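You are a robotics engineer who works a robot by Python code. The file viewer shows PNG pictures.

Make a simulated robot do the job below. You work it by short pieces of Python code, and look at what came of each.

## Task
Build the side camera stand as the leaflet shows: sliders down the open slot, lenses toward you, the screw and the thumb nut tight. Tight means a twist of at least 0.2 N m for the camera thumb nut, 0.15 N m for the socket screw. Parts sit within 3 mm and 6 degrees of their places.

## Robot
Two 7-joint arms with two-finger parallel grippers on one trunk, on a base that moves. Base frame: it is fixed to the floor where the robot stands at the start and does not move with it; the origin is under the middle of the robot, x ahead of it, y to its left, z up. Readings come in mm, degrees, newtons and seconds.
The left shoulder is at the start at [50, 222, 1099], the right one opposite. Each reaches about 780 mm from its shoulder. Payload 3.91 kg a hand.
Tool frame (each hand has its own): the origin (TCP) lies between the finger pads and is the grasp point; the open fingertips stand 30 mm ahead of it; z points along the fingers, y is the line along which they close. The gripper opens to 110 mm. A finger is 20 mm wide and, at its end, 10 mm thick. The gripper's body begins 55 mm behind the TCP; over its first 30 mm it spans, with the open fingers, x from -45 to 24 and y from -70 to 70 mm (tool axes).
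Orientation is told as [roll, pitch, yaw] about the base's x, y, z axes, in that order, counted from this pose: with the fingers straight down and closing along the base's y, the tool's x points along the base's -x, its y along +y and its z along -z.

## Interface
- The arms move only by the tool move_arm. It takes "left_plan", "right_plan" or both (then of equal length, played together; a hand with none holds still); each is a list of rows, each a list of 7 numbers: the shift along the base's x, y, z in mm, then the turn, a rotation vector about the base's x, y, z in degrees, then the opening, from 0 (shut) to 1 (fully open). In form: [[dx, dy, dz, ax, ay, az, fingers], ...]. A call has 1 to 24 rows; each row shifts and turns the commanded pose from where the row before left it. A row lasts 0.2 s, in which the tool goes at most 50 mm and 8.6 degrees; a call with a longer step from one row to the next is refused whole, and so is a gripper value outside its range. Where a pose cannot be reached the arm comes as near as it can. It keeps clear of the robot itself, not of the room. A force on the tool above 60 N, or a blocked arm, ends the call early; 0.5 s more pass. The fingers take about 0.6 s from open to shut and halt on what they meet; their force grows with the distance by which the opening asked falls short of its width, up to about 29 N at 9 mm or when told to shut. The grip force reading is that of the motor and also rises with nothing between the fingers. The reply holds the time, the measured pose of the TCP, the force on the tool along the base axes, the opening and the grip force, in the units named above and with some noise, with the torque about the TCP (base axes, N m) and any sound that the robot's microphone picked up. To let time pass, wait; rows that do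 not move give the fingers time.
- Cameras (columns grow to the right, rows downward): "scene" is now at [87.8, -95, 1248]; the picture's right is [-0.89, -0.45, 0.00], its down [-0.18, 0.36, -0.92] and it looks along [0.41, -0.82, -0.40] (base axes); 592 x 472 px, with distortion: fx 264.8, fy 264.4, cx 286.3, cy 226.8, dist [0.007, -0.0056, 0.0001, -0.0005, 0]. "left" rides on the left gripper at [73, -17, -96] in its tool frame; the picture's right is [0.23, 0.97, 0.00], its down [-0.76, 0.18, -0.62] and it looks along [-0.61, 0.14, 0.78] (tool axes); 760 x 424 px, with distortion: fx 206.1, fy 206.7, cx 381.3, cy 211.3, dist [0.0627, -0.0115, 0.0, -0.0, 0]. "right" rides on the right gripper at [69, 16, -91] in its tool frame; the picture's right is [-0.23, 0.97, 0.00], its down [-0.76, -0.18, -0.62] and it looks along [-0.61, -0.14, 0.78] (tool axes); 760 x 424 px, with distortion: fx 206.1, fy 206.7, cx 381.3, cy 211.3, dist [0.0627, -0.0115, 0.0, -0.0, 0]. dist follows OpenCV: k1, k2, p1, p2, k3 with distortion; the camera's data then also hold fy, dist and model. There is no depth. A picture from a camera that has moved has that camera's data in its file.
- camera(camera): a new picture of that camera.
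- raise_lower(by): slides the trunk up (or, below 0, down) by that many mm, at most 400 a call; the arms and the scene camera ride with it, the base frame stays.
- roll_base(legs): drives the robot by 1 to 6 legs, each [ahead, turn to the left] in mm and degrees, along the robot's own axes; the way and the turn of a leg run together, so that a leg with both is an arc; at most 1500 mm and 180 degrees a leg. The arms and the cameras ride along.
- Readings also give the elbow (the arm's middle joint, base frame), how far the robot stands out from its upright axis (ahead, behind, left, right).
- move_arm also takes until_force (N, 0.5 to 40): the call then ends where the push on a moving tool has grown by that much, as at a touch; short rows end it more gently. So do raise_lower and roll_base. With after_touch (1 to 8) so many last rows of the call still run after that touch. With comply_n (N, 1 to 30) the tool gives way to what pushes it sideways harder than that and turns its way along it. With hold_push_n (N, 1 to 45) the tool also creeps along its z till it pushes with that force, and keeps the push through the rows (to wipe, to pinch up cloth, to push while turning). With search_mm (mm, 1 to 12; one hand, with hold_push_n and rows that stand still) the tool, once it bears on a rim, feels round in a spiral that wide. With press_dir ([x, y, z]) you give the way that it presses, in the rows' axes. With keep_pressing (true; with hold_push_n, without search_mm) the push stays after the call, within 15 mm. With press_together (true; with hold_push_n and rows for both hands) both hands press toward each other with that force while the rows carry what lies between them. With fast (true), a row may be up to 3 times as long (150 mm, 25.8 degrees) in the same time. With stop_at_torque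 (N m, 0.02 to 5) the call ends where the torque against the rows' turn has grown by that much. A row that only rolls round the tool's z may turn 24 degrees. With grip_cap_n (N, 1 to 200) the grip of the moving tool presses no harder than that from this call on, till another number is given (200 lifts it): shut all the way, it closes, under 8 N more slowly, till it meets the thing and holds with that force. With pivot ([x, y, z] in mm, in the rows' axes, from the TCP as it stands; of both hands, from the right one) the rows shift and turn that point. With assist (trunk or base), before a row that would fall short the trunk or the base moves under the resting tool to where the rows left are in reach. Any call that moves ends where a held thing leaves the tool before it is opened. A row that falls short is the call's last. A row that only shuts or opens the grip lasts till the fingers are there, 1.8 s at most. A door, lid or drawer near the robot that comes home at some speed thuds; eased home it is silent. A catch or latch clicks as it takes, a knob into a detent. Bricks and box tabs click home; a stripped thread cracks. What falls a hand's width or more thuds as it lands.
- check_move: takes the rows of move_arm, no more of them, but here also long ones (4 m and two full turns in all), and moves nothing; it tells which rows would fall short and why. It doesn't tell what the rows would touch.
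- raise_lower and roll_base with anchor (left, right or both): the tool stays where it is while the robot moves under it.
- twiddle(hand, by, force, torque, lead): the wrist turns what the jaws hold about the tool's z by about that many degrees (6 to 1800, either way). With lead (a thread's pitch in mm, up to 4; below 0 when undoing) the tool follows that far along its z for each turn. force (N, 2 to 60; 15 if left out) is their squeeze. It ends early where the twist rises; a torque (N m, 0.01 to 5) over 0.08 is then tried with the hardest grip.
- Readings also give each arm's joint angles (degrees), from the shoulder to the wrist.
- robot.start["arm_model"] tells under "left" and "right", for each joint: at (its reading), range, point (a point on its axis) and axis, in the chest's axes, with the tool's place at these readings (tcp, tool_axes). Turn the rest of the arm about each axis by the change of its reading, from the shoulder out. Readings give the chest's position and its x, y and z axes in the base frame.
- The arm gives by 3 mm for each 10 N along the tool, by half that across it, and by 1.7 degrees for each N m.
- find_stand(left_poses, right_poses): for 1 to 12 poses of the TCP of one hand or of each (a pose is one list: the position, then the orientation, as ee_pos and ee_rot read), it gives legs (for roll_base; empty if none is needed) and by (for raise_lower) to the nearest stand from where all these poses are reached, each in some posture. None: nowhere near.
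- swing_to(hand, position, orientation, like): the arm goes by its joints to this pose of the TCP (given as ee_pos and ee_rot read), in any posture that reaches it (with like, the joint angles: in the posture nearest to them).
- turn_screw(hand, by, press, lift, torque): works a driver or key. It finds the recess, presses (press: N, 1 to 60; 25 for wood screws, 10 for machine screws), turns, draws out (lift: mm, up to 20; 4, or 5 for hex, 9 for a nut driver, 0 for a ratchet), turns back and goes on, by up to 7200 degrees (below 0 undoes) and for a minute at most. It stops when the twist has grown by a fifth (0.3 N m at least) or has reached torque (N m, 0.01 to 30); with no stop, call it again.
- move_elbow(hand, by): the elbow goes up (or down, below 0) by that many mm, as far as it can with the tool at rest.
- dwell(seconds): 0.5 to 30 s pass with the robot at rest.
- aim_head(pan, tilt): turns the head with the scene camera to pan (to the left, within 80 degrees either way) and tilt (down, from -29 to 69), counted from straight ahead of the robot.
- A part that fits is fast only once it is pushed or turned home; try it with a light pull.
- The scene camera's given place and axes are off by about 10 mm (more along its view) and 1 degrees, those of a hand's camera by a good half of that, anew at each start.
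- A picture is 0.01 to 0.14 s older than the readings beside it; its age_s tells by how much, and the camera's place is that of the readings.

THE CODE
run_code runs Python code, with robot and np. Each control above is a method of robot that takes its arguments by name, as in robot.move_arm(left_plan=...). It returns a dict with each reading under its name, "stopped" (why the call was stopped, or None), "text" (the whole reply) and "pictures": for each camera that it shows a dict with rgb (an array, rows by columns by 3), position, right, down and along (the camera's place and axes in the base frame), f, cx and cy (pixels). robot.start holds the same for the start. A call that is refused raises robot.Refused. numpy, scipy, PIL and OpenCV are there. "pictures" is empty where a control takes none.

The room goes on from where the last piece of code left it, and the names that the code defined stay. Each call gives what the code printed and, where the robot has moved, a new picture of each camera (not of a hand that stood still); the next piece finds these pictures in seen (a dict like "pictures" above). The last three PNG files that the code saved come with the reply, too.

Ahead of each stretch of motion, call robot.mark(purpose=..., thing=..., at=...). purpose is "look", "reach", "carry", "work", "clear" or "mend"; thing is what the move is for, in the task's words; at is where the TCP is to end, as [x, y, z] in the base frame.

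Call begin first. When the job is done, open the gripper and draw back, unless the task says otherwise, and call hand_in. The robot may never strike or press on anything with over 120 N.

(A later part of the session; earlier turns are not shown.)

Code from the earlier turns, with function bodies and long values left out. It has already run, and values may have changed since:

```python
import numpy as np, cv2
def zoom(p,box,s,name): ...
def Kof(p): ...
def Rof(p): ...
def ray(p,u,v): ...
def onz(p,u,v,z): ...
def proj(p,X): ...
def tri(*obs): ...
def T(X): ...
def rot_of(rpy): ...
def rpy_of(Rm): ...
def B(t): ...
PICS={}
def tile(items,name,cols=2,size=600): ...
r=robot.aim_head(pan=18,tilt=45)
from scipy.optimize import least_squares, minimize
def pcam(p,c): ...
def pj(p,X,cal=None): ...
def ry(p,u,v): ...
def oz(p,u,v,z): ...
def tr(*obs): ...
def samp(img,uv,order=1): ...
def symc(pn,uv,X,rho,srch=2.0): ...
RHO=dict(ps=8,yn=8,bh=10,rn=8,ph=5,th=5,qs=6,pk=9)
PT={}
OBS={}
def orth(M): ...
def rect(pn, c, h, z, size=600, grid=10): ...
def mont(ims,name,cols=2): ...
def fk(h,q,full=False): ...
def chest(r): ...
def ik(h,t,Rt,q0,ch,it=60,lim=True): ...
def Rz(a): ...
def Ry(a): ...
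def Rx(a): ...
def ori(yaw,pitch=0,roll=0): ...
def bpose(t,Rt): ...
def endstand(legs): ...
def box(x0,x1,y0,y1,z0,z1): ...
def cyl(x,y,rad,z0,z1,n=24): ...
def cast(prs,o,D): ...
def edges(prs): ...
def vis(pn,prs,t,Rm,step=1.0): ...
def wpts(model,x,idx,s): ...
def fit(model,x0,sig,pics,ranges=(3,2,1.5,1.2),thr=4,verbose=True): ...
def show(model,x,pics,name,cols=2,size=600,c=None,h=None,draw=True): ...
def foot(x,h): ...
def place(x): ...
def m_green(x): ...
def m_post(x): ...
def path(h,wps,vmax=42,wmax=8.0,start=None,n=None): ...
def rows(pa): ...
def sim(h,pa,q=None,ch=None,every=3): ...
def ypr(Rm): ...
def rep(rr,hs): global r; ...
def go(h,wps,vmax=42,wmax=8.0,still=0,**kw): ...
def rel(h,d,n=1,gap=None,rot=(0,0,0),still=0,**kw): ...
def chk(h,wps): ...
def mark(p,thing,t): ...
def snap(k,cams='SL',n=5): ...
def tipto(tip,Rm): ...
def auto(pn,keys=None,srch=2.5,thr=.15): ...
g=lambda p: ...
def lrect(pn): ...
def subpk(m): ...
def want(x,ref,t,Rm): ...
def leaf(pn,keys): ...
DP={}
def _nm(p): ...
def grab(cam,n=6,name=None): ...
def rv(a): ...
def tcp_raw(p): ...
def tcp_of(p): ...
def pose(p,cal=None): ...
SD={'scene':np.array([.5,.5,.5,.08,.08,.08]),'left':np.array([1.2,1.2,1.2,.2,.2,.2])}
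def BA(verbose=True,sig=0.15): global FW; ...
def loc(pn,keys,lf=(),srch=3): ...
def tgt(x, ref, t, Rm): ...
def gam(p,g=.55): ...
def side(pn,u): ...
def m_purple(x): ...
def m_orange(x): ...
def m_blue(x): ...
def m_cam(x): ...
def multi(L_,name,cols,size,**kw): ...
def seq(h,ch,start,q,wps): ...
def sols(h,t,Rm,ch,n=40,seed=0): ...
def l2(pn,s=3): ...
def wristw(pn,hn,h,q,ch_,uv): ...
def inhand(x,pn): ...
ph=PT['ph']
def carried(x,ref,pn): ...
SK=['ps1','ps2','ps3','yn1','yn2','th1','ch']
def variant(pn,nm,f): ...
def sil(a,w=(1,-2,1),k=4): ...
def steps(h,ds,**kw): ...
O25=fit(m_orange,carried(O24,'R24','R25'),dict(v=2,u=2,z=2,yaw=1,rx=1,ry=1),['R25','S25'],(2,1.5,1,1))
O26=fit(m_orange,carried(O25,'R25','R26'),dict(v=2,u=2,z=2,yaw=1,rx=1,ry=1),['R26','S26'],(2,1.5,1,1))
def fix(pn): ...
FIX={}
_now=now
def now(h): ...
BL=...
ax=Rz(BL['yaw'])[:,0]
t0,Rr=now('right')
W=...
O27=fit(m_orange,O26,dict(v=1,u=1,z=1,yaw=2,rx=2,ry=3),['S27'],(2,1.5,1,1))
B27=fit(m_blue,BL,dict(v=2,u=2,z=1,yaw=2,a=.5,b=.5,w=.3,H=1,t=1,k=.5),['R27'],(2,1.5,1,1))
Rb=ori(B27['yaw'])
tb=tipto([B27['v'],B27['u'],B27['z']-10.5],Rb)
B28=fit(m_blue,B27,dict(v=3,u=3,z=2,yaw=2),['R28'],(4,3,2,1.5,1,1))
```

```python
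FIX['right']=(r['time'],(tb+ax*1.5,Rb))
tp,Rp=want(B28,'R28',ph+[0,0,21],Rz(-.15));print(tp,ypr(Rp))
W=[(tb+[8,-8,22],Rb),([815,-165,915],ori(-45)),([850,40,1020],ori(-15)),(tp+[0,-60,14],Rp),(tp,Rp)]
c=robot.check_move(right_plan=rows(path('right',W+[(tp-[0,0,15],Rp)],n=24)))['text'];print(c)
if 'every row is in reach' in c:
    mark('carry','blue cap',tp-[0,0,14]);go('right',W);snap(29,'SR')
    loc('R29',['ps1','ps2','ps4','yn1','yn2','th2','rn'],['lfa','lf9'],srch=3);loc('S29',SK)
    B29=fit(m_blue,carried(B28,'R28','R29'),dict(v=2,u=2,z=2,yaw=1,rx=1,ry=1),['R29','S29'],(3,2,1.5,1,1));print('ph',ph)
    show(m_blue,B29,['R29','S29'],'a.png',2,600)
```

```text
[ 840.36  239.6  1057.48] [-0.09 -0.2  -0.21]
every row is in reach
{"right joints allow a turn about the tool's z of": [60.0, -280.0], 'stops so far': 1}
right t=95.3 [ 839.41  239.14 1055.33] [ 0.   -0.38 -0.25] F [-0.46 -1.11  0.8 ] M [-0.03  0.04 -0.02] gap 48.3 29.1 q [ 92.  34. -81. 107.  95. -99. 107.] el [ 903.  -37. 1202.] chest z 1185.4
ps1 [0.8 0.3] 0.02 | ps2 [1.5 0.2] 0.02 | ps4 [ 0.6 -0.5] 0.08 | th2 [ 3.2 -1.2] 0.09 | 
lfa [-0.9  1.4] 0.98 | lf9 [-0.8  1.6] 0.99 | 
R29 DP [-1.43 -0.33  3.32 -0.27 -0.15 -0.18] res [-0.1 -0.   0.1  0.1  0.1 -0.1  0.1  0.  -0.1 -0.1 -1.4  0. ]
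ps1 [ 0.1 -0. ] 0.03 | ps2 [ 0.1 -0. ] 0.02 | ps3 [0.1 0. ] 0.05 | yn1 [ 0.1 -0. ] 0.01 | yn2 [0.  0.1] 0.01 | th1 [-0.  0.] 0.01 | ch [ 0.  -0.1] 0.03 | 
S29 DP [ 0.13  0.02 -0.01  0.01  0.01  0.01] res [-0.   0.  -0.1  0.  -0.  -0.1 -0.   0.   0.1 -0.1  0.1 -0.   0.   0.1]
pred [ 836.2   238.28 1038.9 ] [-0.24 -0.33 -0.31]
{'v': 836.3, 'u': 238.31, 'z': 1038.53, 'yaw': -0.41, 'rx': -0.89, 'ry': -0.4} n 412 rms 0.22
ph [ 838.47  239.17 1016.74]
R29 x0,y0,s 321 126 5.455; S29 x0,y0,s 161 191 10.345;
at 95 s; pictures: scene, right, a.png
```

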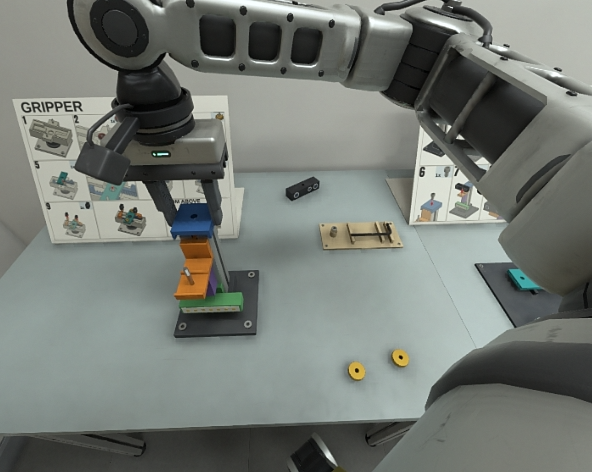

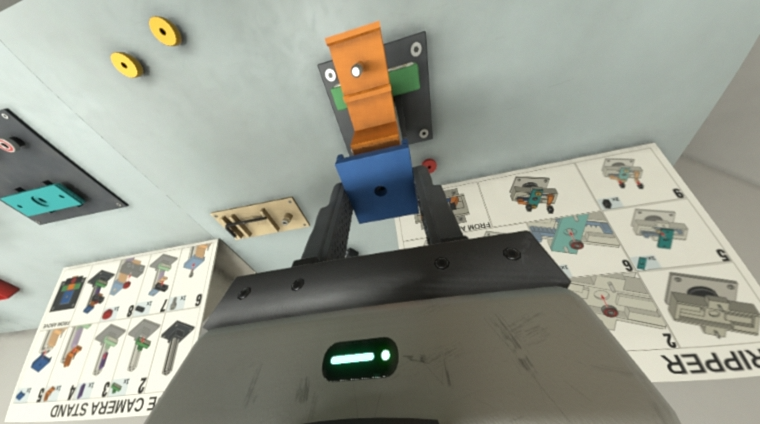

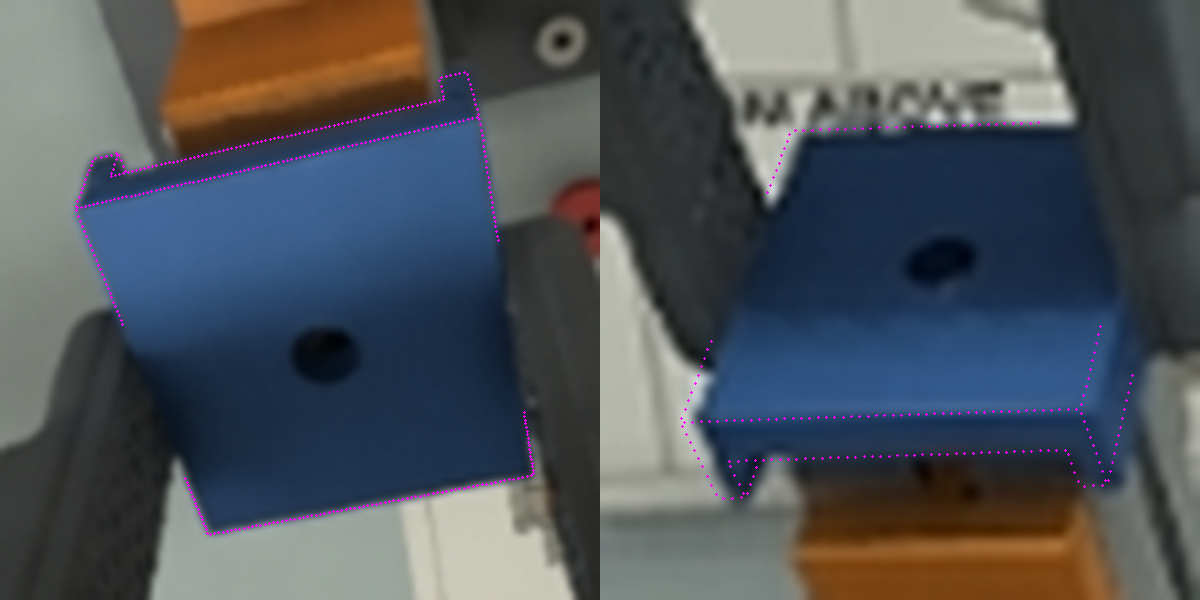

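```python
def reloc(pn,keys,lf=(),srch=(5,1.5)):
    for k in [k for k in OBS if k[1]==pn]:OBS.pop(k)
    DP.pop(pn,None)
    loc(pn,[k for k in keys if k[:2]!='th'],lf,srch[0])
    for k in [k for k in OBS if k[1]==pn]:OBS.pop(k)
    loc(pn,keys,lf,srch[1])
reloc('R29',['ps1','ps2','ps4','yn1','yn2','th1','th2','rn','pk1'],['lfa','lf9'])
B29=fit(m_blue,carried(B28,'R28','R29'),dict(v=2,u=2,z=2,yaw=1,rx=.3,ry=.3),['R29','S29'],(3,2,1.5,1,1))
_=fit(m_blue,B29,dict(v=2,u=2,yaw=1),['S29'],(2,1.5,1,1))
_=fit(m_orange,O27,dict(v=2,u=2,yaw=1),['R29'],(2,1.5,1,1))
show(m_blue,B29,['R29','S29'],'a.png',2,600)
```

```text
ps1 [0.8 0.3] 0.02 | ps2 [1.5 0.2] 0.02 | ps4 [ 0.6 -0.5] 0.08 | yn1 [4.3 1. ] 0.0 | yn2 [4.1 1.5] 0.0 | 
lfa [-0.9  1.4] 0.98 | lf9 [-0.8  1.6] 0.99 | 
R29 DP [-0.38 -1.15  2.71 -0.04  0.1  -0.14] res [-0.1 -0.1 -0.   0.1  0.1  0.   0.1  0.  -0.1 -0.1 -0.   0.   0.   0. ]
ps1 [0.1 0.1] 0.02 | ps2 [ 0.  -0.1] 0.03 | ps4 [-0.1 -0. ] 0.08 | yn1 [-0.1 -0. ] 0.0 | yn2 [0.1 0.1] 0.0 | th1 [-0.1 -0.1] 0.0 | th2 [ 1.8 -0.7] 0.09 | 
lfa [ 0.1 -0. ] 0.99 | lf9 [ 0.1 -0. ] 0.99 | 
R29 DP [-1.14 -0.83  2.73 -0.13 -0.1  -0.15] res [-0.  -0.1 -0.   0.1  0.1  0.   0.2  0.1 -0.2 -0.1  0.3 -0.2 -0.   0.
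 -0.1 -0.  -1.6  0.4]
pred [ 836.47  237.82 1038.31] [-0.21 -0.28 -0.17]
{'v': 836.63, 'u': 237.72, 'z': 1037.86, 'yaw': -0.18, 'rx': -0.31, 'ry': -0.4} n 442 rms 0.23
{'v': 836.76, 'u': 236.92, 'yaw': -0.27} n 149 rms 0.21
{'v': 817.5, 'u': 239.32, 'yaw': -0.3} n 608 rms 0.27
R29 x0,y0,s 321 126 5.455; S29 x0,y0,s 161 191 10.345;
at 95 s; pictures: a.png
```

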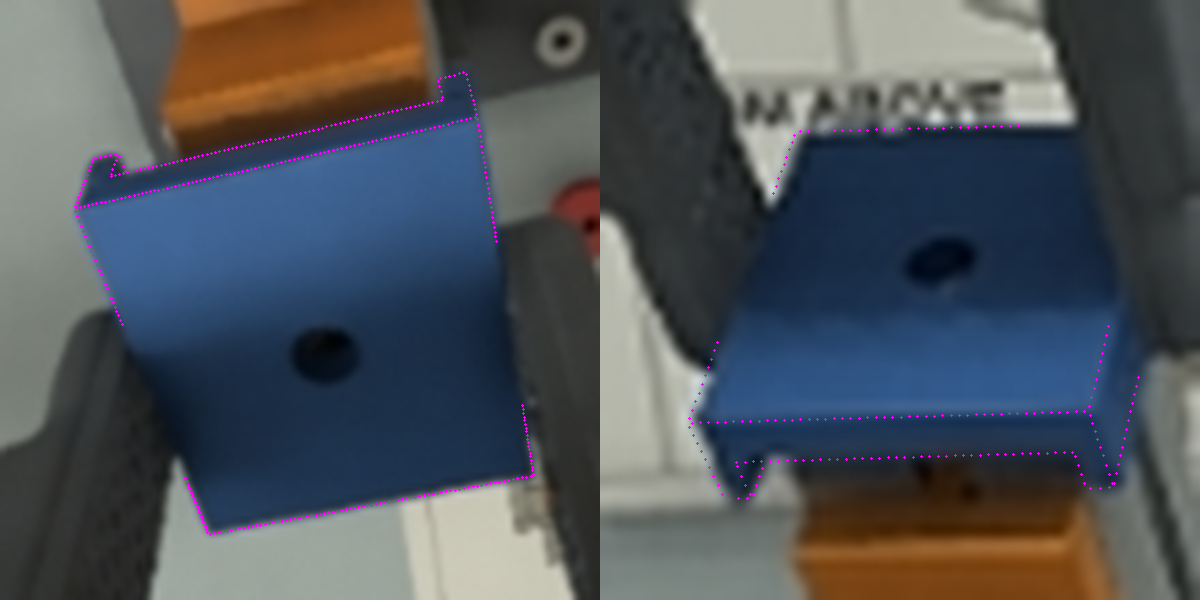

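```python
def loc(pn,keys,lf=(),srch=3):
    auto(pn,keys,srch)
    if lf:leaf(pn,lf)
    while True:
        ks=[k for k in PT if (k,pn) in OBS]
        if not ks:return
        X=np.array([PT[k] for k in ks]);uv=np.array([OBS[(k,pn)] for k in ks])
        def res(d):DP[pn]=d.copy();return np.r_[(pj(pn,X)-uv).ravel()/.1,d/SD[PICS[pn]['cam']]]
        s=least_squares(res,np.zeros(6));res(s.x);e=np.linalg.norm(s.fun[:-6].reshape(-1,2),axis=1)*.1
        if e.max()<.45:break
        print('drop',ks[e.argmax()]);OBS.pop((ks[e.argmax()],pn))
    print(pn,'DP',s.x,'maxres %.2f'%e.max())
steps('right',[[1.55,2.0,-3,.2,.3,0],[0,0,-1.5],[0,0,-.5]])
snap(30,'SR');RK=['ps1','ps2','ps4','yn1','yn2','th1','pk1']
reloc('R30',RK,['lfa','lf9']);loc('S30',SK)
B30=fit(m_blue,carried(B28,'R28','R30'),dict(v=2,u=2,z=2,yaw=1,rx=.3,ry=.3),['R30','S30'],(2,1.5,1,1))
_=fit(m_blue,B30,dict(v=2,u=2,yaw=1),['S30'],(2,1.5,1,1))
def hole(pns,X,rho=7,srch=3):
    X=np.array(X,float);ob=[(n,)+tuple(symc(n,pj(n,X)[0],X,rho,srch)[0]) for n in pns]
    return tr(*ob) if len(ob)>1 else oz(*ob[0],X[2])
print(hole(['R30','S30'],[B30['v'],B30['u'],B30['z']]),'post hole by S27',hole(['S27'],ph,5),ph)
```

```text
{"right joints allow a turn about the tool's z of": [60.0, -270.0], 'stops so far': 1}
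right t=96.1 [ 841.7   239.21 1052.01] [-0.21  0.2  -0.18] F [-0.75  0.5   0.2 ] M [-0.01  0.    0.  ] gap 48.3 28.7 q [ 92.  34. -82. 106.  94. -99. 106.] el [ 904.  -36. 1198.] chest z 1185.4
ps1 [-0.3  0.6] 0.02 | ps2 [0.1 0.4] 0.04 | ps4 [-0.4  0.1] 0.02 | yn1 [1.  0.6] 0.0 | yn2 [1.  0.8] 0.0 | 
lfa [1.  0.3] 0.99 | lf9 [1.2 0.5] 0.99 | 
R30 DP [-0.45  0.22  1.15  0.03  0.01 -0.01] maxres 0.08
ps1 [0.1 0. ] 0.02 | ps2 [-0.  -0.1] 0.04 | ps4 [-0.1 -0. ] 0.02 | yn1 [-0.  0.] 0.0 | yn2 [ 0. -0.] 0.0 | th1 [-0.1 -0.2] 0.01 | 
lfa [ 0.2 -0.2] 0.99 | lf9 [ 0. -0.] 0.99 | 
R30 DP [-0.56  0.36  1.15 -0.   -0.02 -0.01] maxres 0.18
ps1 [ 0. -0.] 0.03 | ps2 [0.1 0. ] 0.02 | ps3 [0. 0.] 0.06 | yn1 [ 0.1 -0. ] 0.01 | yn2 [-0.   0.1] 0.01 | th1 [-0. -0.] 0.01 | ch [ 0.  -0.2] 0.03 | 
S30 DP [ 0.26 -0.01  0.01  0.01  0.03  0.  ] maxres 0.10
pred [ 839.12  239.15 1033.44] [-0.28  0.38  0.02]
{'v': 839.48, 'u': 238.95, 'z': 1032.52, 'yaw': -0.11, 'rx': 0.0, 'ry': -0.09} n 444 rms 0.20
{'v': 839.2, 'u': 238.7, 'yaw': 0.05} n 147 rms 0.19
(array([ 840.01,  238.85, 1032.33]), [0.1, 0.1]) post hole by S27 [ 838.43  239.06 1016.74] [ 838.47  239.17 1016.74]
at 96 s; pictures: scene, right
```

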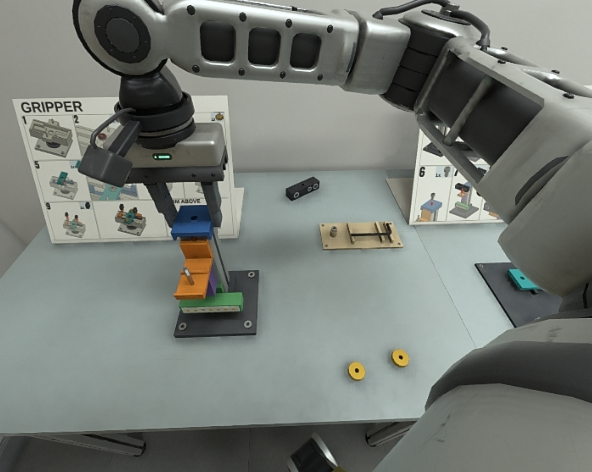

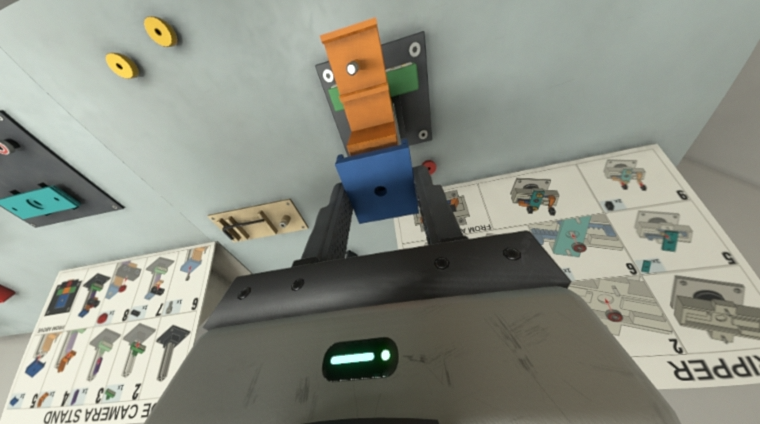

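```python
steps('right',[[-1.2,.3,-1]]+[[0,0,-1.5]]*3+[[0,0,-.7]],until_force=4)
snap(31,'SR');reloc('R31',RK,['lfa','lf9']);loc('S31',SK)
B31=fit(m_blue,carried(B30,'R30','R31'),dict(v=2,u=2,z=2,yaw=1,rx=1,ry=1),['R31','S31'],(2,1.5,1,1))
print(hole(['R31','S31'],[B31['v'],B31['u'],B31['z']]),ph)
```

```text
{"right joints allow a turn about the tool's z of": [60.0, -270.0], 'stops so far': 1}
right t=97.4 [ 840.97  240.04 1044.19] [-0.13  0.23 -0.23] F [ 0.35 -0.63 -0.3 ] M [-0.02  0.05  0.01] gap 48.3 29.2 q [ 91.  33. -82. 107.  93. -98. 107.] el [ 903.  -40. 1191.] chest z 1185.4
ps1 [-0.3  1.2] 0.03 | ps2 [0.4 0.9] 0.12 | ps4 [-0.4  0.2] 0.03 | yn1 [2.4 1.3] 0.0 | yn2 [2.2 1.6] 0.0 | 
lfa [1.3 0.6] 0.99 | lf9 [1.8 0.9] 0.99 | 
R31 DP [-1.04  0.2   2.01  0.03  0.   -0.05] maxres 0.11
ps1 [0.1 0.1] 0.03 | ps2 [-0.  0.] 0.12 | ps4 [-0.1 -0. ] 0.03 | yn1 [0. 0.] 0.0 | yn2 [ 0. -0.] 0.0 | th1 [-0.  -0.1] 0.01 | 
lfa [ 0.1 -0.1] 0.99 | lf9 [0.1 0.1] 0.99 | 
R31 DP [-1.15  0.25  2.04  0.02 -0.03 -0.05] maxres 0.11
ps1 [ 0.  -0.1] 0.04 | ps2 [ 0.1 -0. ] 0.03 | ps3 [0. 0.] 0.06 | yn1 [ 0.1 -0. ] 0.01 | yn2 [-0.   0.1] 0.01 | th1 [-0.  0.] 0.01 | ch [ 0.  -0.2] 0.02 | 
S31 DP [0.24 0.   0.01 0.01 0.03 0.  ] maxres 0.10
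pred [ 838.16  239.66 1025.58] [-0.08 -0.07 -0.03]
{'v': 838.15, 'u': 239.67, 'z': 1025.64, 'yaw': -0.08, 'rx': 0.13, 'ry': -0.11} n 435 rms 0.23
(array([ 838.5 ,  239.55, 1025.92]), [0.2, 0.2]) [ 838.47  239.17 1016.74]
at 97 s; pictures: scene, right
```

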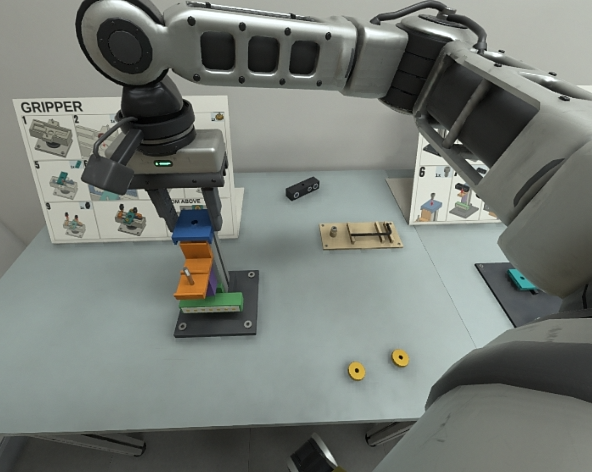

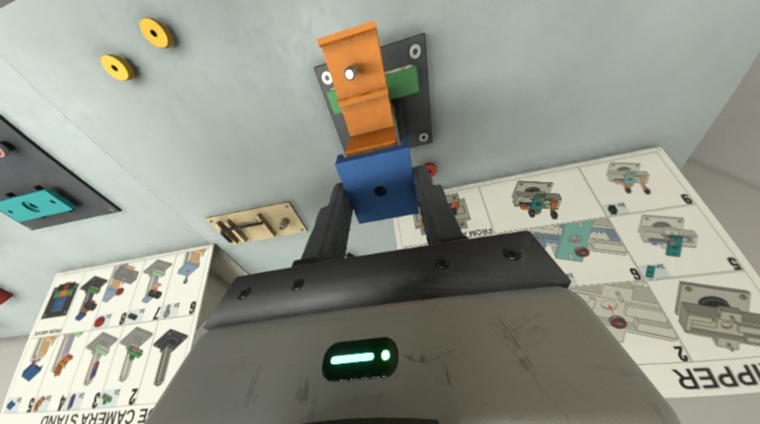

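```python
steps('right',[[0,-.3,-.8]]+[[0,0,-.8]]*6,until_force=3)
snap(32,'SR');reloc('R32',RK,['lfa','lf9']);loc('S32',SK)
B32=fit(m_blue,carried(B31,'R31','R32'),dict(v=2,u=2,z=2,yaw=1,rx=1,ry=1),['R32','S32'],(2,1.5,1,1))
print(hole(['R32','S32'],[B32['v'],B32['u'],B32['z']]),ph)
def m_screw(x): return ([cyl(0,0,x['R'],-x['k'],0),cyl(0,0,x['r'],-x['k']-x['l'],-x['k'])],)+place(x)
sc=PT['sc'];SC=dict(v=sc[0],u=sc[1],z=sc[2],yaw=0,R=6,k=8,r=7.5,l=15)
SC=fit(m_screw,SC,dict(v=2,u=2,z=2,R=1,k=2,r=1,l=2),['R15','R21','R22','S13','S14'],(2,1.5,1,1))
show(m_screw,SC,['R15','R21','R22','S13'],'a.png',4,370);show(m_screw,SC,['R15','R21','R22','S13'],'b.png',4,370,draw=False)
tile([(PICS['R27'],(715,395),35),(PICS['R27'],(650,310),40)],'c.png',2,500)
```

```text
STOPPED stopped in row 5 (right hand): the force on the tool changed by as much as was asked; the commanded pose now lies on the row's line, as far along as the tool got
{"right joints allow a turn about the tool's z of": [60.0, -270.0], 'stops so far': 1, 'stopped in row 5 (right hand)': "the force on the tool changed by as much as was asked; the commanded pose now lies on the row's line, as far along as the tool got"}
right t=99.0 [ 840.98  240.43 1043.22] [-0.09  0.12 -0.22] F [0.13 0.04 0.4 ] M [ 0.   -0.04 -0.02] gap 48.3 29.1 q [ 91.  33. -82. 107.  93. -98. 107.] el [ 903.  -40. 1191.] chest z 1185.4
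ps1 [0.  1.3] 0.03 | ps2 [0.6 1.1] 0.15 | ps4 [-0.1  0.3] 0.02 | yn1 [2.9 1.8] 0.0 | yn2 [2.7 2.1] 0.0 | 
lfa [0.5 0.2] 0.98 | lf9 [0.7 0.5] 0.99 | 
R32 DP [-0.91 -0.14  1.58  0.01  0.09 -0.11] maxres 0.14
ps1 [0.1 0.1] 0.03 | ps2 [-0. -0.] 0.15 | ps4 [-0.1 -0. ] 0.02 | yn1 [-0.  0.] 0.0 | yn2 [ 0.1 -0. ] 0.0 | 
lfa [ 0.1 -0.1] 0.99 | lf9 [0.1 0.1] 0.99 | 
R32 DP [-0.9  -0.2   1.62  0.02  0.09 -0.11] maxres 0.13
ps1 [0. 0.] 0.03 | ps2 [0.1 0. ] 0.03 | ps3 [0.1 0.1] 0.05 | yn1 [0.2 0.1] 0.01 | yn2 [0.  0.1] 0.01 | th1 [-0.  0.] 0.01 | ch [ 0.  -0.2] 0.02 | 
S32 DP [ 0.32 -0.01 -0.02  0.01  0.02  0.  ] maxres 0.11
pred [ 838.39  239.61 1024.25] [-0.09 -0.09  0.15]
{'v': 838.51, 'u': 239.61, 'z': 1024.04, 'yaw': -0.11, 'rx': 0.02, 'ry': -0.21} n 437 rms 0.23
(array([ 838.7 ,  239.54, 1024.22]), [0.1, 0.1]) [ 838.47  239.17 1016.74]
{'v': 987.98, 'u': 1.69, 'z': 848.78, 'R': 6.25, 'k': 7.48, 'r': 7.88, 'l': 15.26} n 358 rms 0.26
R15 x0,y0,s 220 64 10.278; R21 x0,y0,s 231 213 10.278; R22 x0,y0,s 200 241 8.81; S13 x0,y0,s 278 223 20.556; 
R15 x0,y0,s 220 64 10.278; R21 x0,y0,s 231 213 10.278; R22 x0,y0,s 200 241 8.81; S13 x0,y0,s 278 223 20.556;
at 99 s; pictures: scene, a.png, b.png, c.png
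```

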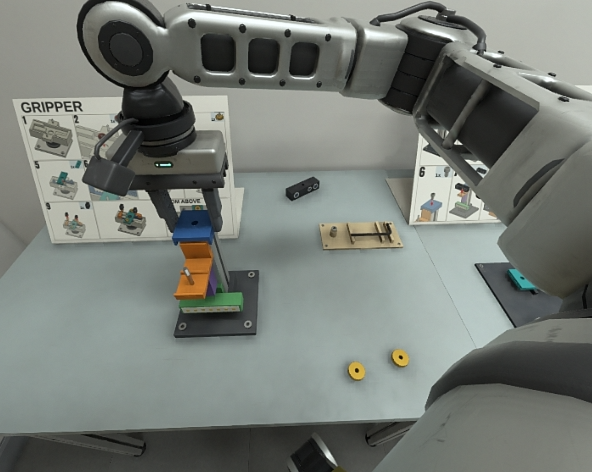

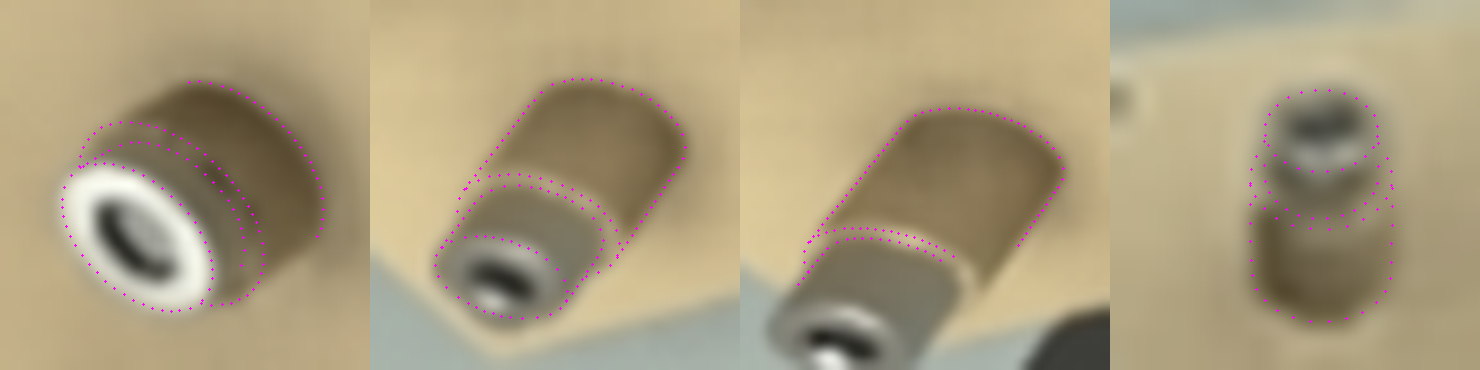

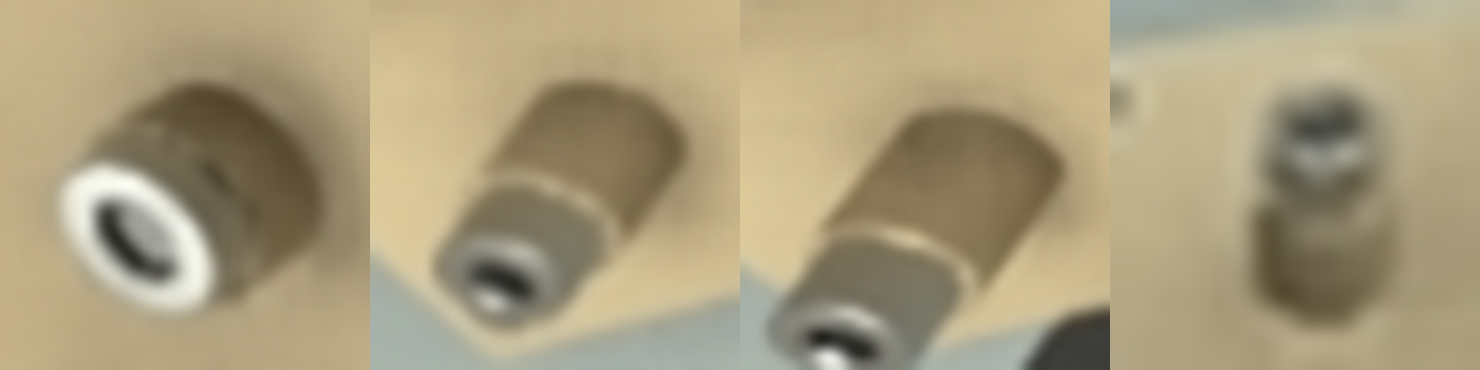

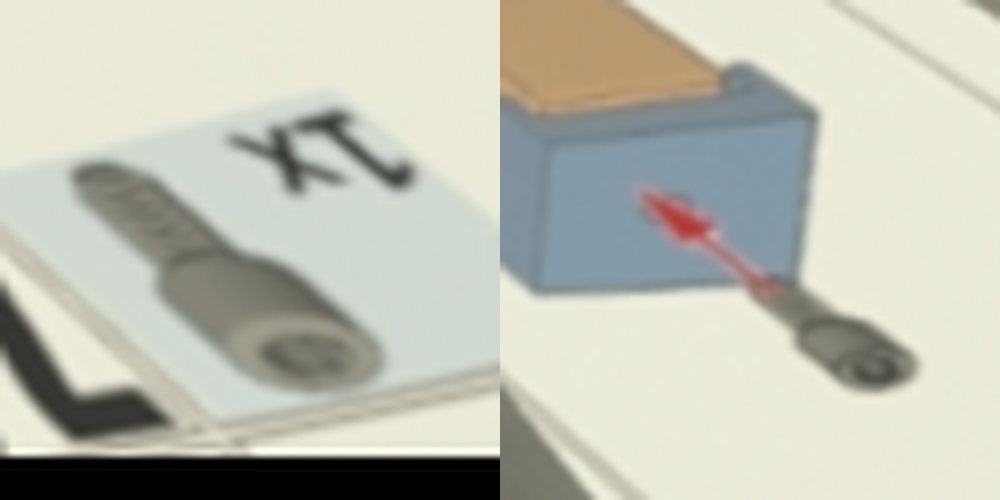

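```python
t0,Rr=tcp_of('R32');Rs=ori(95);ts=tipto([988,1.7,842.5],Rs)
W=[(t0+[0,0,22],Rr,62),(t0+[20,-40,38],ori(15),60),([965,50,980],ori(75),44),(ts+[0,0,24],Rs,34)]
c=robot.check_move(right_plan=rows(path('right',W+[(ts,Rs)],n=24)))['text'];print(c)
mark('clear','blue cap',W[1][0]);rel('right',[0,0,0],gap=62);FIX['right']=(r['time'],(t0,Rr))
mark('reach','socket screw',ts);go('right',W);snap(33,'SR')
loc('S33',['ps1','ps2','ps3','yn1','yn2'])
B33=fit(m_blue,B32,dict(v=2,u=2,yaw=1),['S33'],(2,1.5,1,1));print(hole(['S33'],[B32['v'],B32['u'],1024.2]))
loc('R33',['th1','th2','rn','ch','ps3'],srch=6)
show(m_screw,SC,['R33'],'a.png',1,600)
```

```text
every row is in reach
{'left_mean force': [0.05, 0.4, 0.07], 'right_mean force': [-0.11, -0.01, 0.07], "right joints allow a turn about the tool's z of": [60.0, -270.0], 'stops so far': 1}
right t=99.5 [ 840.96  240.4  1043.11] [-0.1   0.13 -0.23] F [-0.57  0.86  0.2 ] M [ 0.02 -0.    0.01] gap 62.2 0.2 q [ 91.  33. -82. 107.  93. -98. 107.] el [ 903.  -40. 1191.] chest z 1185.4
{"right joints allow a turn about the tool's z of": [200.0, -130.0], 'stops so far': 1}
right t=102.8 [989.18   0.55 892.58] [95.   -0.03  0.23] F [ 0.11 -1.52 -0.7 ] M [-0.01  0.   -0.01] gap 35.1 0.2 q [ 70.  74. -85. 102.  82. -77. -33.] el [ 834. -238. 1152.] chest z 1185.3
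ps1 [-0. -0.] 0.03 | ps2 [0.1 0. ] 0.04 | ps3 [0. 0.] 0.05 | yn1 [ 0.1 -0. ] 0.01 | yn2 [0.  0.1] 0.01 | 
S33 DP [ 0.05  0.06 -0.08 -0.   -0.    0.01] maxres 0.06
{'v': 837.9, 'u': 239.39, 'yaw': -0.65} n 191 rms 0.24
[ 838.08  239.37 1024.2 ]
ch [ 0.8 -2.1] 0.02 | 
R33 DP [ 0.45  0.91  1.36  0.06 -0.12  0.06] maxres 0.01
R33 x0,y0,s 362 148 15.0;
at 103 s; pictures: scene, right, a.png
```

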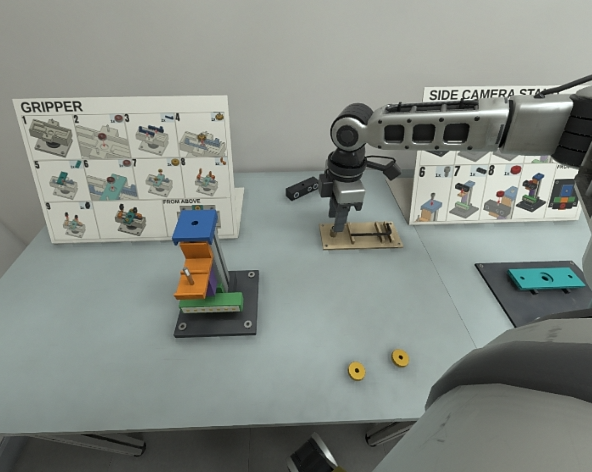

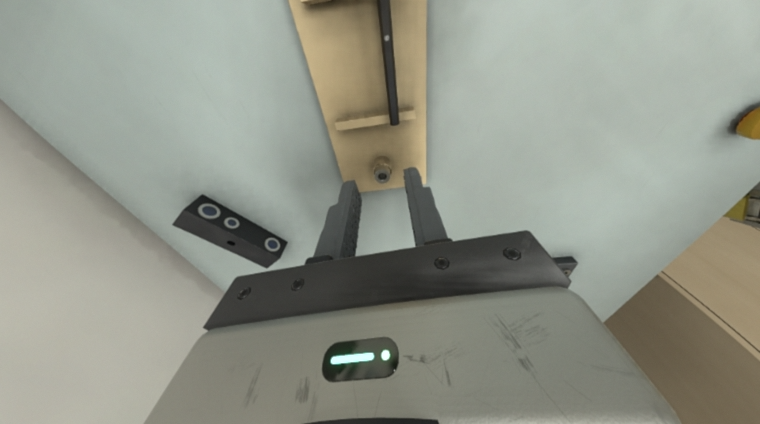

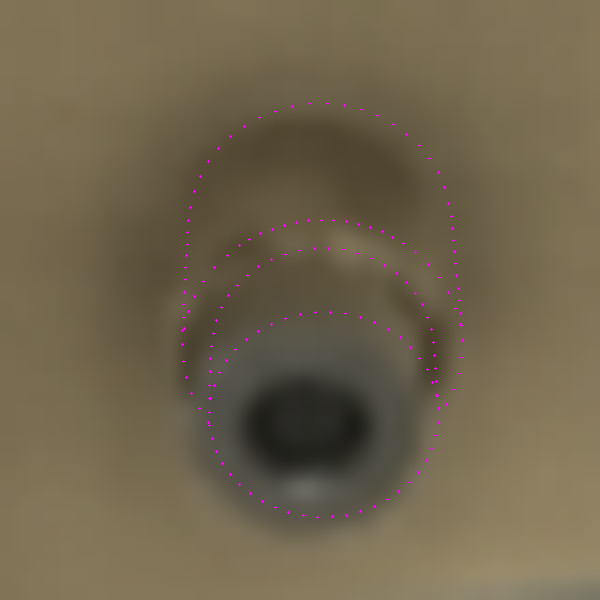

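```python
def symv(pn,uv,X,rho,yaw,srch=2.5):
    p=PICS[pn];c0=pj(p,X)[0];J=np.array([pj(p,X+Rz(yaw)[:,1])[0]-c0,pj(p,X+[0,0,1])[0]-c0])
    g=np.array([(a,b) for a in np.linspace(-1,1,17) for b in np.linspace(0,1,9) if a*a+b*b<=1])*rho@J
    img=cv2.GaussianBlur(p['rgb'].astype(np.float32),(0,0),.6);x0,y0=int(uv[0])-30,int(uv[1])-30;img=cv2.resize(img[y0:y0+61,x0:x0+61],None,fx=4,fy=4,interpolation=cv2.INTER_CUBIC)
    def cost(c):
        a=samp(img,(c+g-[x0,y0]+.5)*4-.5);b=samp(img,(c-g-[x0,y0]+.5)*4-.5);m=np.r_[a,b].mean(0);return ((a-b)**2).sum()/(((a-m)**2).sum()+((b-m)**2).sum())
    c=min([np.array(uv)+[a,b] for a in np.arange(-srch,srch+.1,.5) for b in np.arange(-srch,srch+.1,.5)],key=cost)
    rr=minimize(cost,c,method='Nelder-Mead',options=dict(xatol=.01,fatol=1e-4,initial_simplex=[c,c+[.3,0],c+[0,.3]]));return rr.x,rr.fun
LN={'ln1':dict(R21=(149,273),R22=(105,312),R33=(208,210),S14=(315.5,186.5),S13=(263,189.5),S1=(244.2,201)),'ln3':dict(R21=(206,290),R22=(177,326),R33=(273,243),S14=(297,193),S13=(245.5,200),S1=(225.5,210.5))}
for k,d in LN.items():
    PT[k]=tr(*[(n,)+uv for n,uv in d.items()])[0]
    for n,uv in d.items():
        c,f=symv(n,uv,PT[k],9,33,1.5);print(k,n,c-uv,round(f,2),end='|')
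        if f<.15:OBS[(k,n)]=c
for n in ('R14','S13'):OBS.pop(('sc',n))
OBS[('sc','R15')]=np.array([232.9,86.7]);OBS[('sc','R21')]=np.array([243.,239.8]);OBS[('sc','R22')]=np.array([210.2,279.9]);OBS[('sc','R33')]=np.array([381.8,176.])
def miniBA(keys,pns):
    ob=[(k,n,c) for (k,n),c in OBS.items() if k in PT and (k in keys or n in pns)]
    def res(x):
        for i,k in enumerate(keys):PT[k]=x[3*i:3*i+3].copy()
        for i,n in enumerate(pns):DP[n]=x[3*len(keys)+6*i:][:6].copy()
        return np.concatenate([(pj(n,PT[k])[0]-c)/.15 for k,n,c in ob]+[DP[n]/SD[PICS[n]['cam']] for n in pns])
    s=least_squares(res,np.concatenate([PT[k] for k in keys]+[DP.get(n,np.zeros(6)) for n in pns]),loss='soft_l1',f_scale=2);e=res(s.x)
    print('\n',{k:PT[k] for k in keys},{n:DP[n] for n in pns},[(k,n,(e[2*i:2*i+2]*.15).round(1)) for i,(k,n,c) in enumerate(ob) if np.hypot(*e[2*i:2*i+2])>3])
miniBA(['ln1','ln3','sc','ch'],['R15','R21','R22','R33']);print(tcp_of('R33')[0])
```

```text
ln1 R21 [-0.66  0.67] 0.2|ln1 R22 [ 0.49 -0.33] 0.12|ln1 R33 [0.85 0.61] 0.12|ln1 S14 [0.57 0.01] 0.5|ln1 S13 [-1.51  1.07] 0.04|ln1 S1 [-0.4  -1.43] 0.52|ln3 R21 [ 0.25 -0.64] 0.25|ln3 R22 [-0.17  0.06] 0.17|ln3 R33 [-1.    1.05] 0.09|ln3 S14 [-1.11  1.31] 0.63|ln3 S13 [ 0.83 -1.79] 0.49|ln3 S1 [0.02 0.1 ] 0.52|
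 {'ln1': array([1162.42,   23.76,  834.78]), 'ln3': array([1124.57,   76.79,  836.42]), 'sc': array([988.3 ,   1.69, 849.36]), 'ch': array([1156.11,   59.16,  845.59])} {'R15': array([-0.03,  2.79, -0.21,  0.02,  0.14, -0.  ]), 'R21': array([ 1.51, -0.6 ,  1.39, -0.23,  0.12,  0.01]), 'R22': array([ 0.98,  0.15,  2.27, -0.02,  0.01,  0.1 ]), 'R33': array([-0.38,  0.35,  2.2 ,  0.  , -0.14, -0.  ])} [('ln1', 'S13', array([ 3.1, -1.8]))]
[988.8    0.9  894.78]
at 103 s; pictures: none, as the robot has not moved
```

```python
OBS.pop(('ln1','S13'));sc=PT['sc'].copy();fix('R33');ts=tipto([sc[0],sc[1],842.4],Rs)
go('right',[(ts,Rs,28)],vmax=9)
rel('right',[0,0,0],gap=0)
snap(34,'R');DP['R34']=DP['R33']
def toolpt(pn,u,v,z):
    t,Rt=tcp_of(pn);o,d=ry(pn,u,v);o=Rt.T@(o-t);d=Rt.T@d;return o+d*(z-o[2])/d[2]
tile([(gam(PICS['R34'],.7),(382,195),25)],'a.png',1,750)
```

```text
{"right joints allow a turn about the tool's z of": [200.0, -140.0], 'stops so far': 1}
right t=104.0 [988.4    1.54 871.51] [95.17 -0.21  0.16] F [ 0.59  0.71 -0.7 ] M [-0.    0.04  0.02] gap 29.2 0.1 q [ 67.  72. -86. 100.  80. -74. -34.] el [ 842. -232. 1147.] chest z 1185.3
{'left_mean force': [0.21, 0.54, -0.2], 'right_mean force': [-0.15, 0.12, -0.07], "right joints allow a turn about the tool's z of": [200.0, -140.0], 'stops so far': 1}
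right t=104.6 [988.31   1.58 871.4 ] [95.18 -0.2   0.15] F [-0.04  0.36  0.  ] M [-0.   -0.01 -0.02] gap 12.3 28.7 q [ 67.  72. -86. 100.  80. -74. -34.] el [ 842. -232. 1147.] chest z 1185.3
at 105 s; pictures: scene, right, a.png
```

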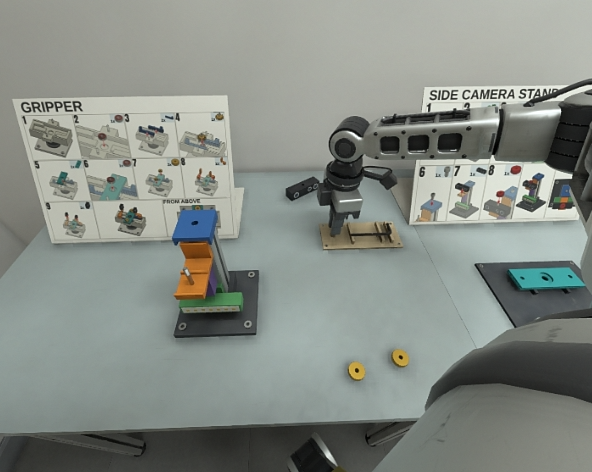

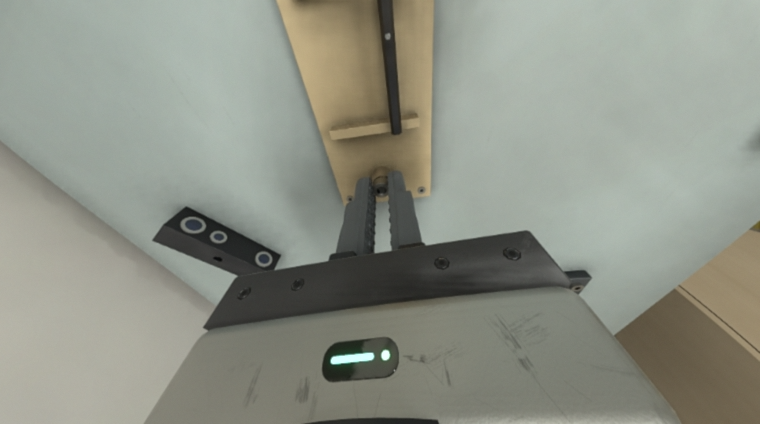

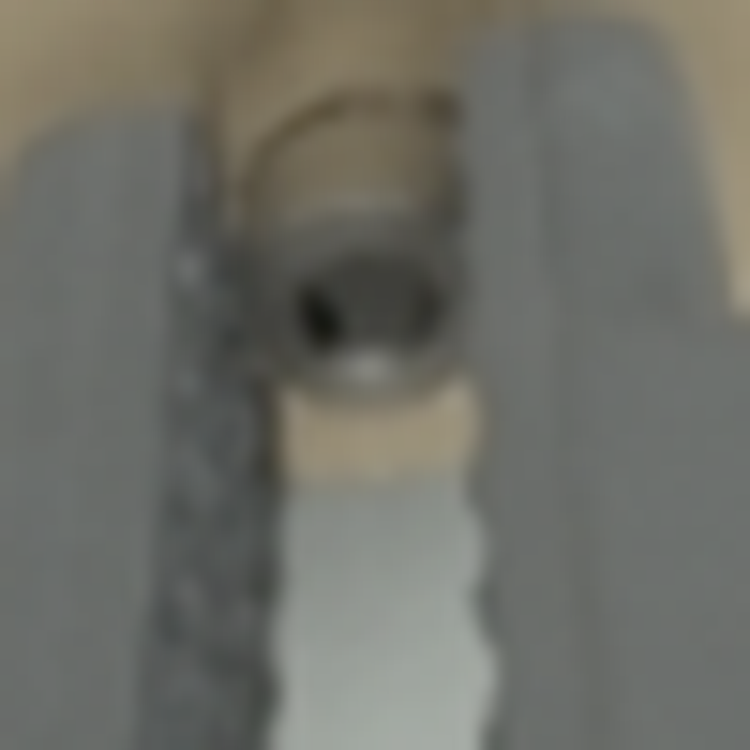

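```python
for k,uv in dict(ln1=(194,224),ln3=(263,258)).items():OBS[(k,'R34')]=symv('R34',uv,PT[k],9,33,1.5)[0]
loc('R34',['th1','ch'],srch=2);t0,Rr=tcp_of('R34');print(t0,toolpt('R34',380.9,189.8,t0[2]-sc[2]))
fix('R34');hc=np.array([838.3,239.25,1024.2]);Rw=ori(190);tw=hc+[0,0,55]
W=[(t0+[0,0,28],Rr),([965,60,1010],ori(120)),(tw+[22,-45,14],ori(172)),(tw,Rw)]
c=robot.check_move(right_plan=rows(path('right',W+[(tw-[0,0,20],Rw)],n=24)))['text'];print(c)
if 'every row is in reach' in c:
    mark('carry','socket screw',tw-[0,0,20])
    pa=path('right',W[1:],start=(t0+[0,0,28],Rr))
    rw=[[0,0,dz,0,0,0,0] for dz in (5,9,14)]+rows(pa);print(len(rw))
    rep(robot.move_arm(right_plan=rw),['right']);snap(35,'SR')
    loc('S35',SK);reloc('R35',['ps3','ps4','yn1','yn2'])
    tile([(gam(PICS['R35'],.7),(378,175),36),(gam(PICS['S35'],.7),(192,215),28)],'a.png',2,700)
```

```text
ch [1.6 0.5] 0.04 | 
R34 DP [ 0.76 -0.43  2.2   0.02 -0.11 -0.04] maxres 0.11
[989.07   1.15 873.61] [-0.29 -0.31 24.25]
every row is in reach
17
{"right joints allow a turn about the tool's z of": [260.0, -90.0], 'stops so far': 1}
right t=108.6 [ 837.44  239.79 1077.84] [-169.75    0.08   -0.12] F [0.28 0.76 0.1 ] M [-0.04  0.    0.01] gap 12.3 29.3 q [  95.   33.  -80.  106.   98. -101.  -83.] el [ 902.  -34. 1208.] chest z 1184.2
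ps1 [0. 0.] 0.03 | ps2 [0. 0.] 0.02 | ps3 [-0.   0.1] 0.06 | yn1 [ 0. -0.] 0.01 | yn2 [0.  0.1] 0.01 | th1 [-0.  -0.1] 0.01 | ch [0.  0.1] 0.04 | 
S35 DP [-0.1  -0.03 -0.03  0.01 -0.02 -0.  ] maxres 0.12
ps3 [-0.9  1.1] 0.01 | yn1 [-1.6 -0.2] 0.0 | yn2 [-1.3 -0.1] 0.01 | 
R35 DP [ 1.55 -0.12  1.55 -0.19  0.02 -0.07] maxres 0.10
ps3 [0. 0.] 0.01 | yn1 [ 0.1 -0. ] 0.0 | yn2 [-0.1 -0. ] 0.01 | 
R35 DP [ 1.55 -0.13  1.54 -0.19  0.03 -0.07] maxres 0.10
at 109 s; pictures: scene, right, a.png
```

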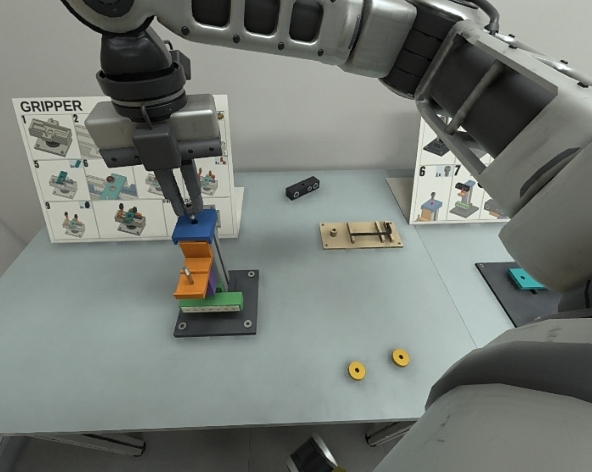

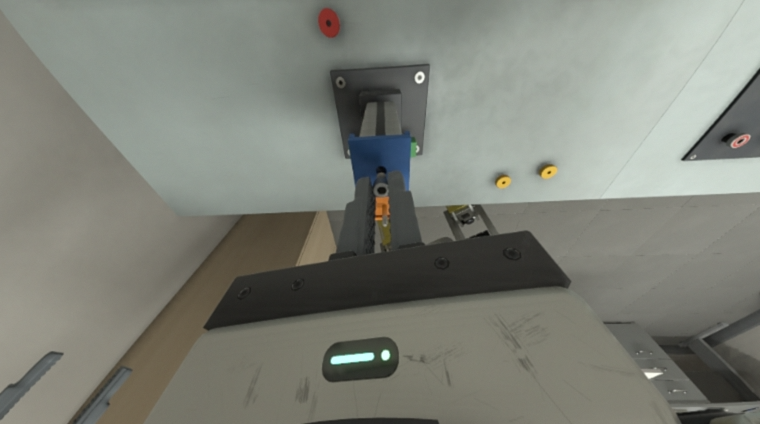

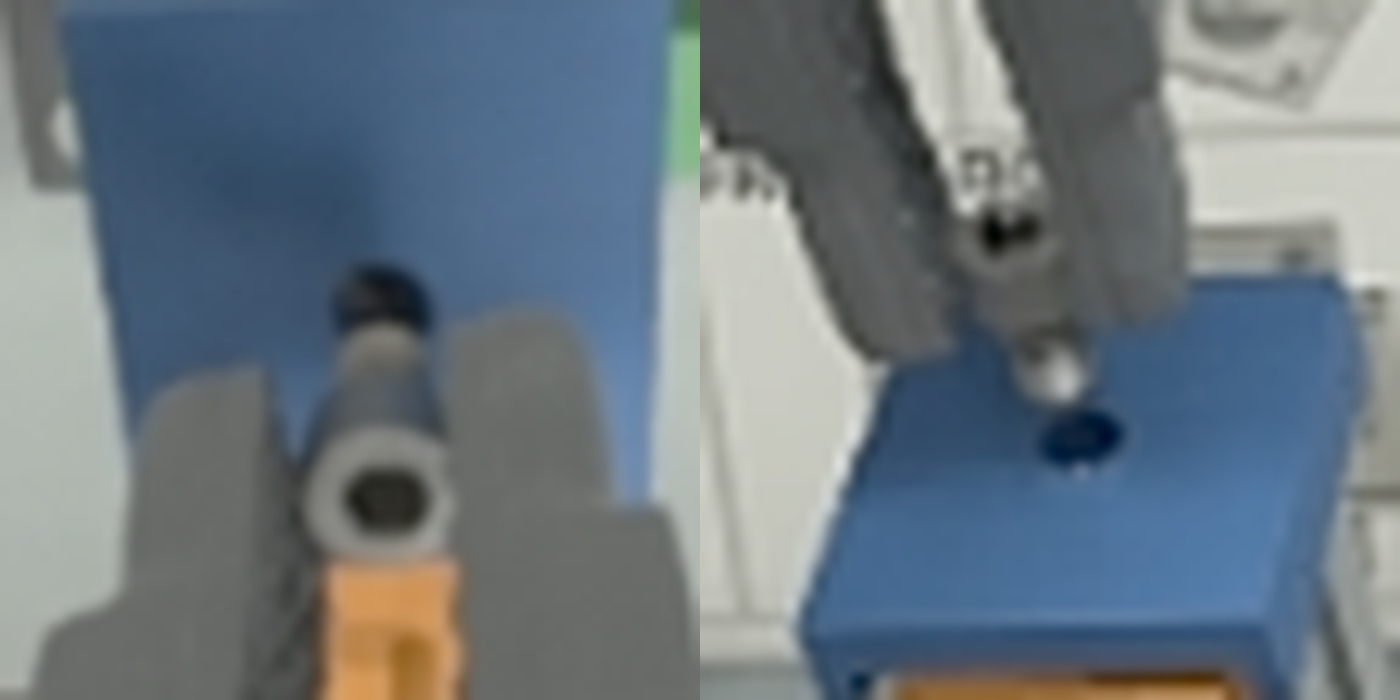

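```python
reloc('R35',['ps3','ps4','yn1','yn2','rn','pk1'])
print('tcp',tcp_of('R35')[0],ypr(tcp_of('R35')[1]))
print('head',tr(('R35',380.7,189.5),('S35',188.1,205.1)),'tip',tr(('R35',380.8,175.3),('S35',192.1,217.3)),'hole',tr(('R35',380.8,170.2),('S35',194.1,221.5)))
B35=fit(m_blue,B33,dict(v=2,u=2,z=1,yaw=1),['R35','S35'],(2,1.5,1,1))
```

```text
ps3 [-0.9  1.1] 0.01 | yn1 [-1.6 -0.2] 0.0 | yn2 [-1.3 -0.1] 0.01 | rn [-0.2  2.2] 0.01 | pk1 [-2.9 -0.3] 0.06 | 
R35 DP [ 1.86 -0.81  2.25 -0.03  0.07 -0.11] maxres 0.14
ps3 [0.1 0. ] 0.01 | yn1 [-0.1  0. ] 0.0 | yn2 [-0.1  0. ] 0.01 | rn [0. 0.] 0.01 | pk1 [ 0. -0.] 0.06 | 
R35 DP [ 1.84 -0.82  2.26 -0.02  0.06 -0.11] maxres 0.14
tcp [ 839.29  238.97 1080.1 ] [-169.86    0.01   -0.11]
head (array([ 838.23,  239.52, 1054.35]), [0.1, 0.1]) tip (array([ 838.09,  239.69, 1032.81]), [0.3, 0.3]) hole (array([ 838.45,  239.46, 1024.48]), [0.1, 0.1])
{'v': 838.19, 'u': 239.44, 'z': 1023.93, 'yaw': -0.44} n 381 rms 0.24
at 109 s; pictures: none, as the robot has not moved
```

```python
steps('right',[[.25,-.3,-2]]+[[0,0,-2]]*5+[[0,0,-1]]*10,until_force=3)
snap(36,'SR');loc('S36',SK);RK2=['ps3','ps4','yn1','yn2','rn','pk1'];reloc('R36',RK2)
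print('tcp',tcp_of('R36')[0],ypr(tcp_of('R36')[1]))
tile([(gam(PICS['R36'],.7),(378,185),36),(gam(PICS['S36'],.7),(192,218),28)],'a.png',2,700)
```

```text
STOPPED stopped in row 12 (right hand): the force on the tool changed by as much as was asked; the commanded pose now lies on the row's line, as far along as the tool got
{"right joints allow a turn about the tool's z of": [260.0, -90.0], 'stops so far': 1, 'stopped in row 12 (right hand)': "the force on the tool changed by as much as was asked; the commanded pose now lies on the row's line, as far along as the tool got"}
right t=111.5 [ 836.3   238.56 1062.13] [-170.06    0.01   -0.12] F [ 0.09 -0.27  0.3 ] M [ 0.03 -0.    0.03] gap 11.4 29.2 q [  93.   33.  -80.  107.   96. -100.  -83.] el [ 900.  -33. 1201.] chest z 1184.1
ps1 [0. 0.] 0.03 | ps2 [0. 0.] 0.03 | ps3 [-0.   0.1] 0.07 | yn1 [ 0.1 -0. ] 0.01 | yn2 [0.1 0.1] 0.01 | th1 [-0.1  1.9] 0.07 | ch [0.  0.1] 0.04 | 
drop th1
S36 DP [-0.18  0.05 -0.06  0.   -0.03 -0.  ] maxres 0.06
ps3 [-0.2  1.5] 0.01 | ps4 [0.7 1.1] 0.04 | yn1 [-1.4  0.5] 0.0 | yn2 [-1.1  0.4] 0.01 | rn [0.9 2.4] 0.01 | 
R36 DP [ 1.46  0.11  2.28 -0.   -0.08  0.08] maxres 0.18
ps3 [0.1 0.1] 0.01 | ps4 [ 0.  -0.2] 0.04 | yn1 [ 0.  -0.1] 0.0 | yn2 [-0.1  0. ] 0.01 | rn [-0.1  0.1] 0.01 | 
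R36 DP [ 1.46  0.1   2.28 -0.   -0.08  0.08] maxres 0.18
tcp [ 837.77  238.66 1064.41] [-169.98    0.09   -0.11]
at 111 s; pictures: scene, right, a.png
```

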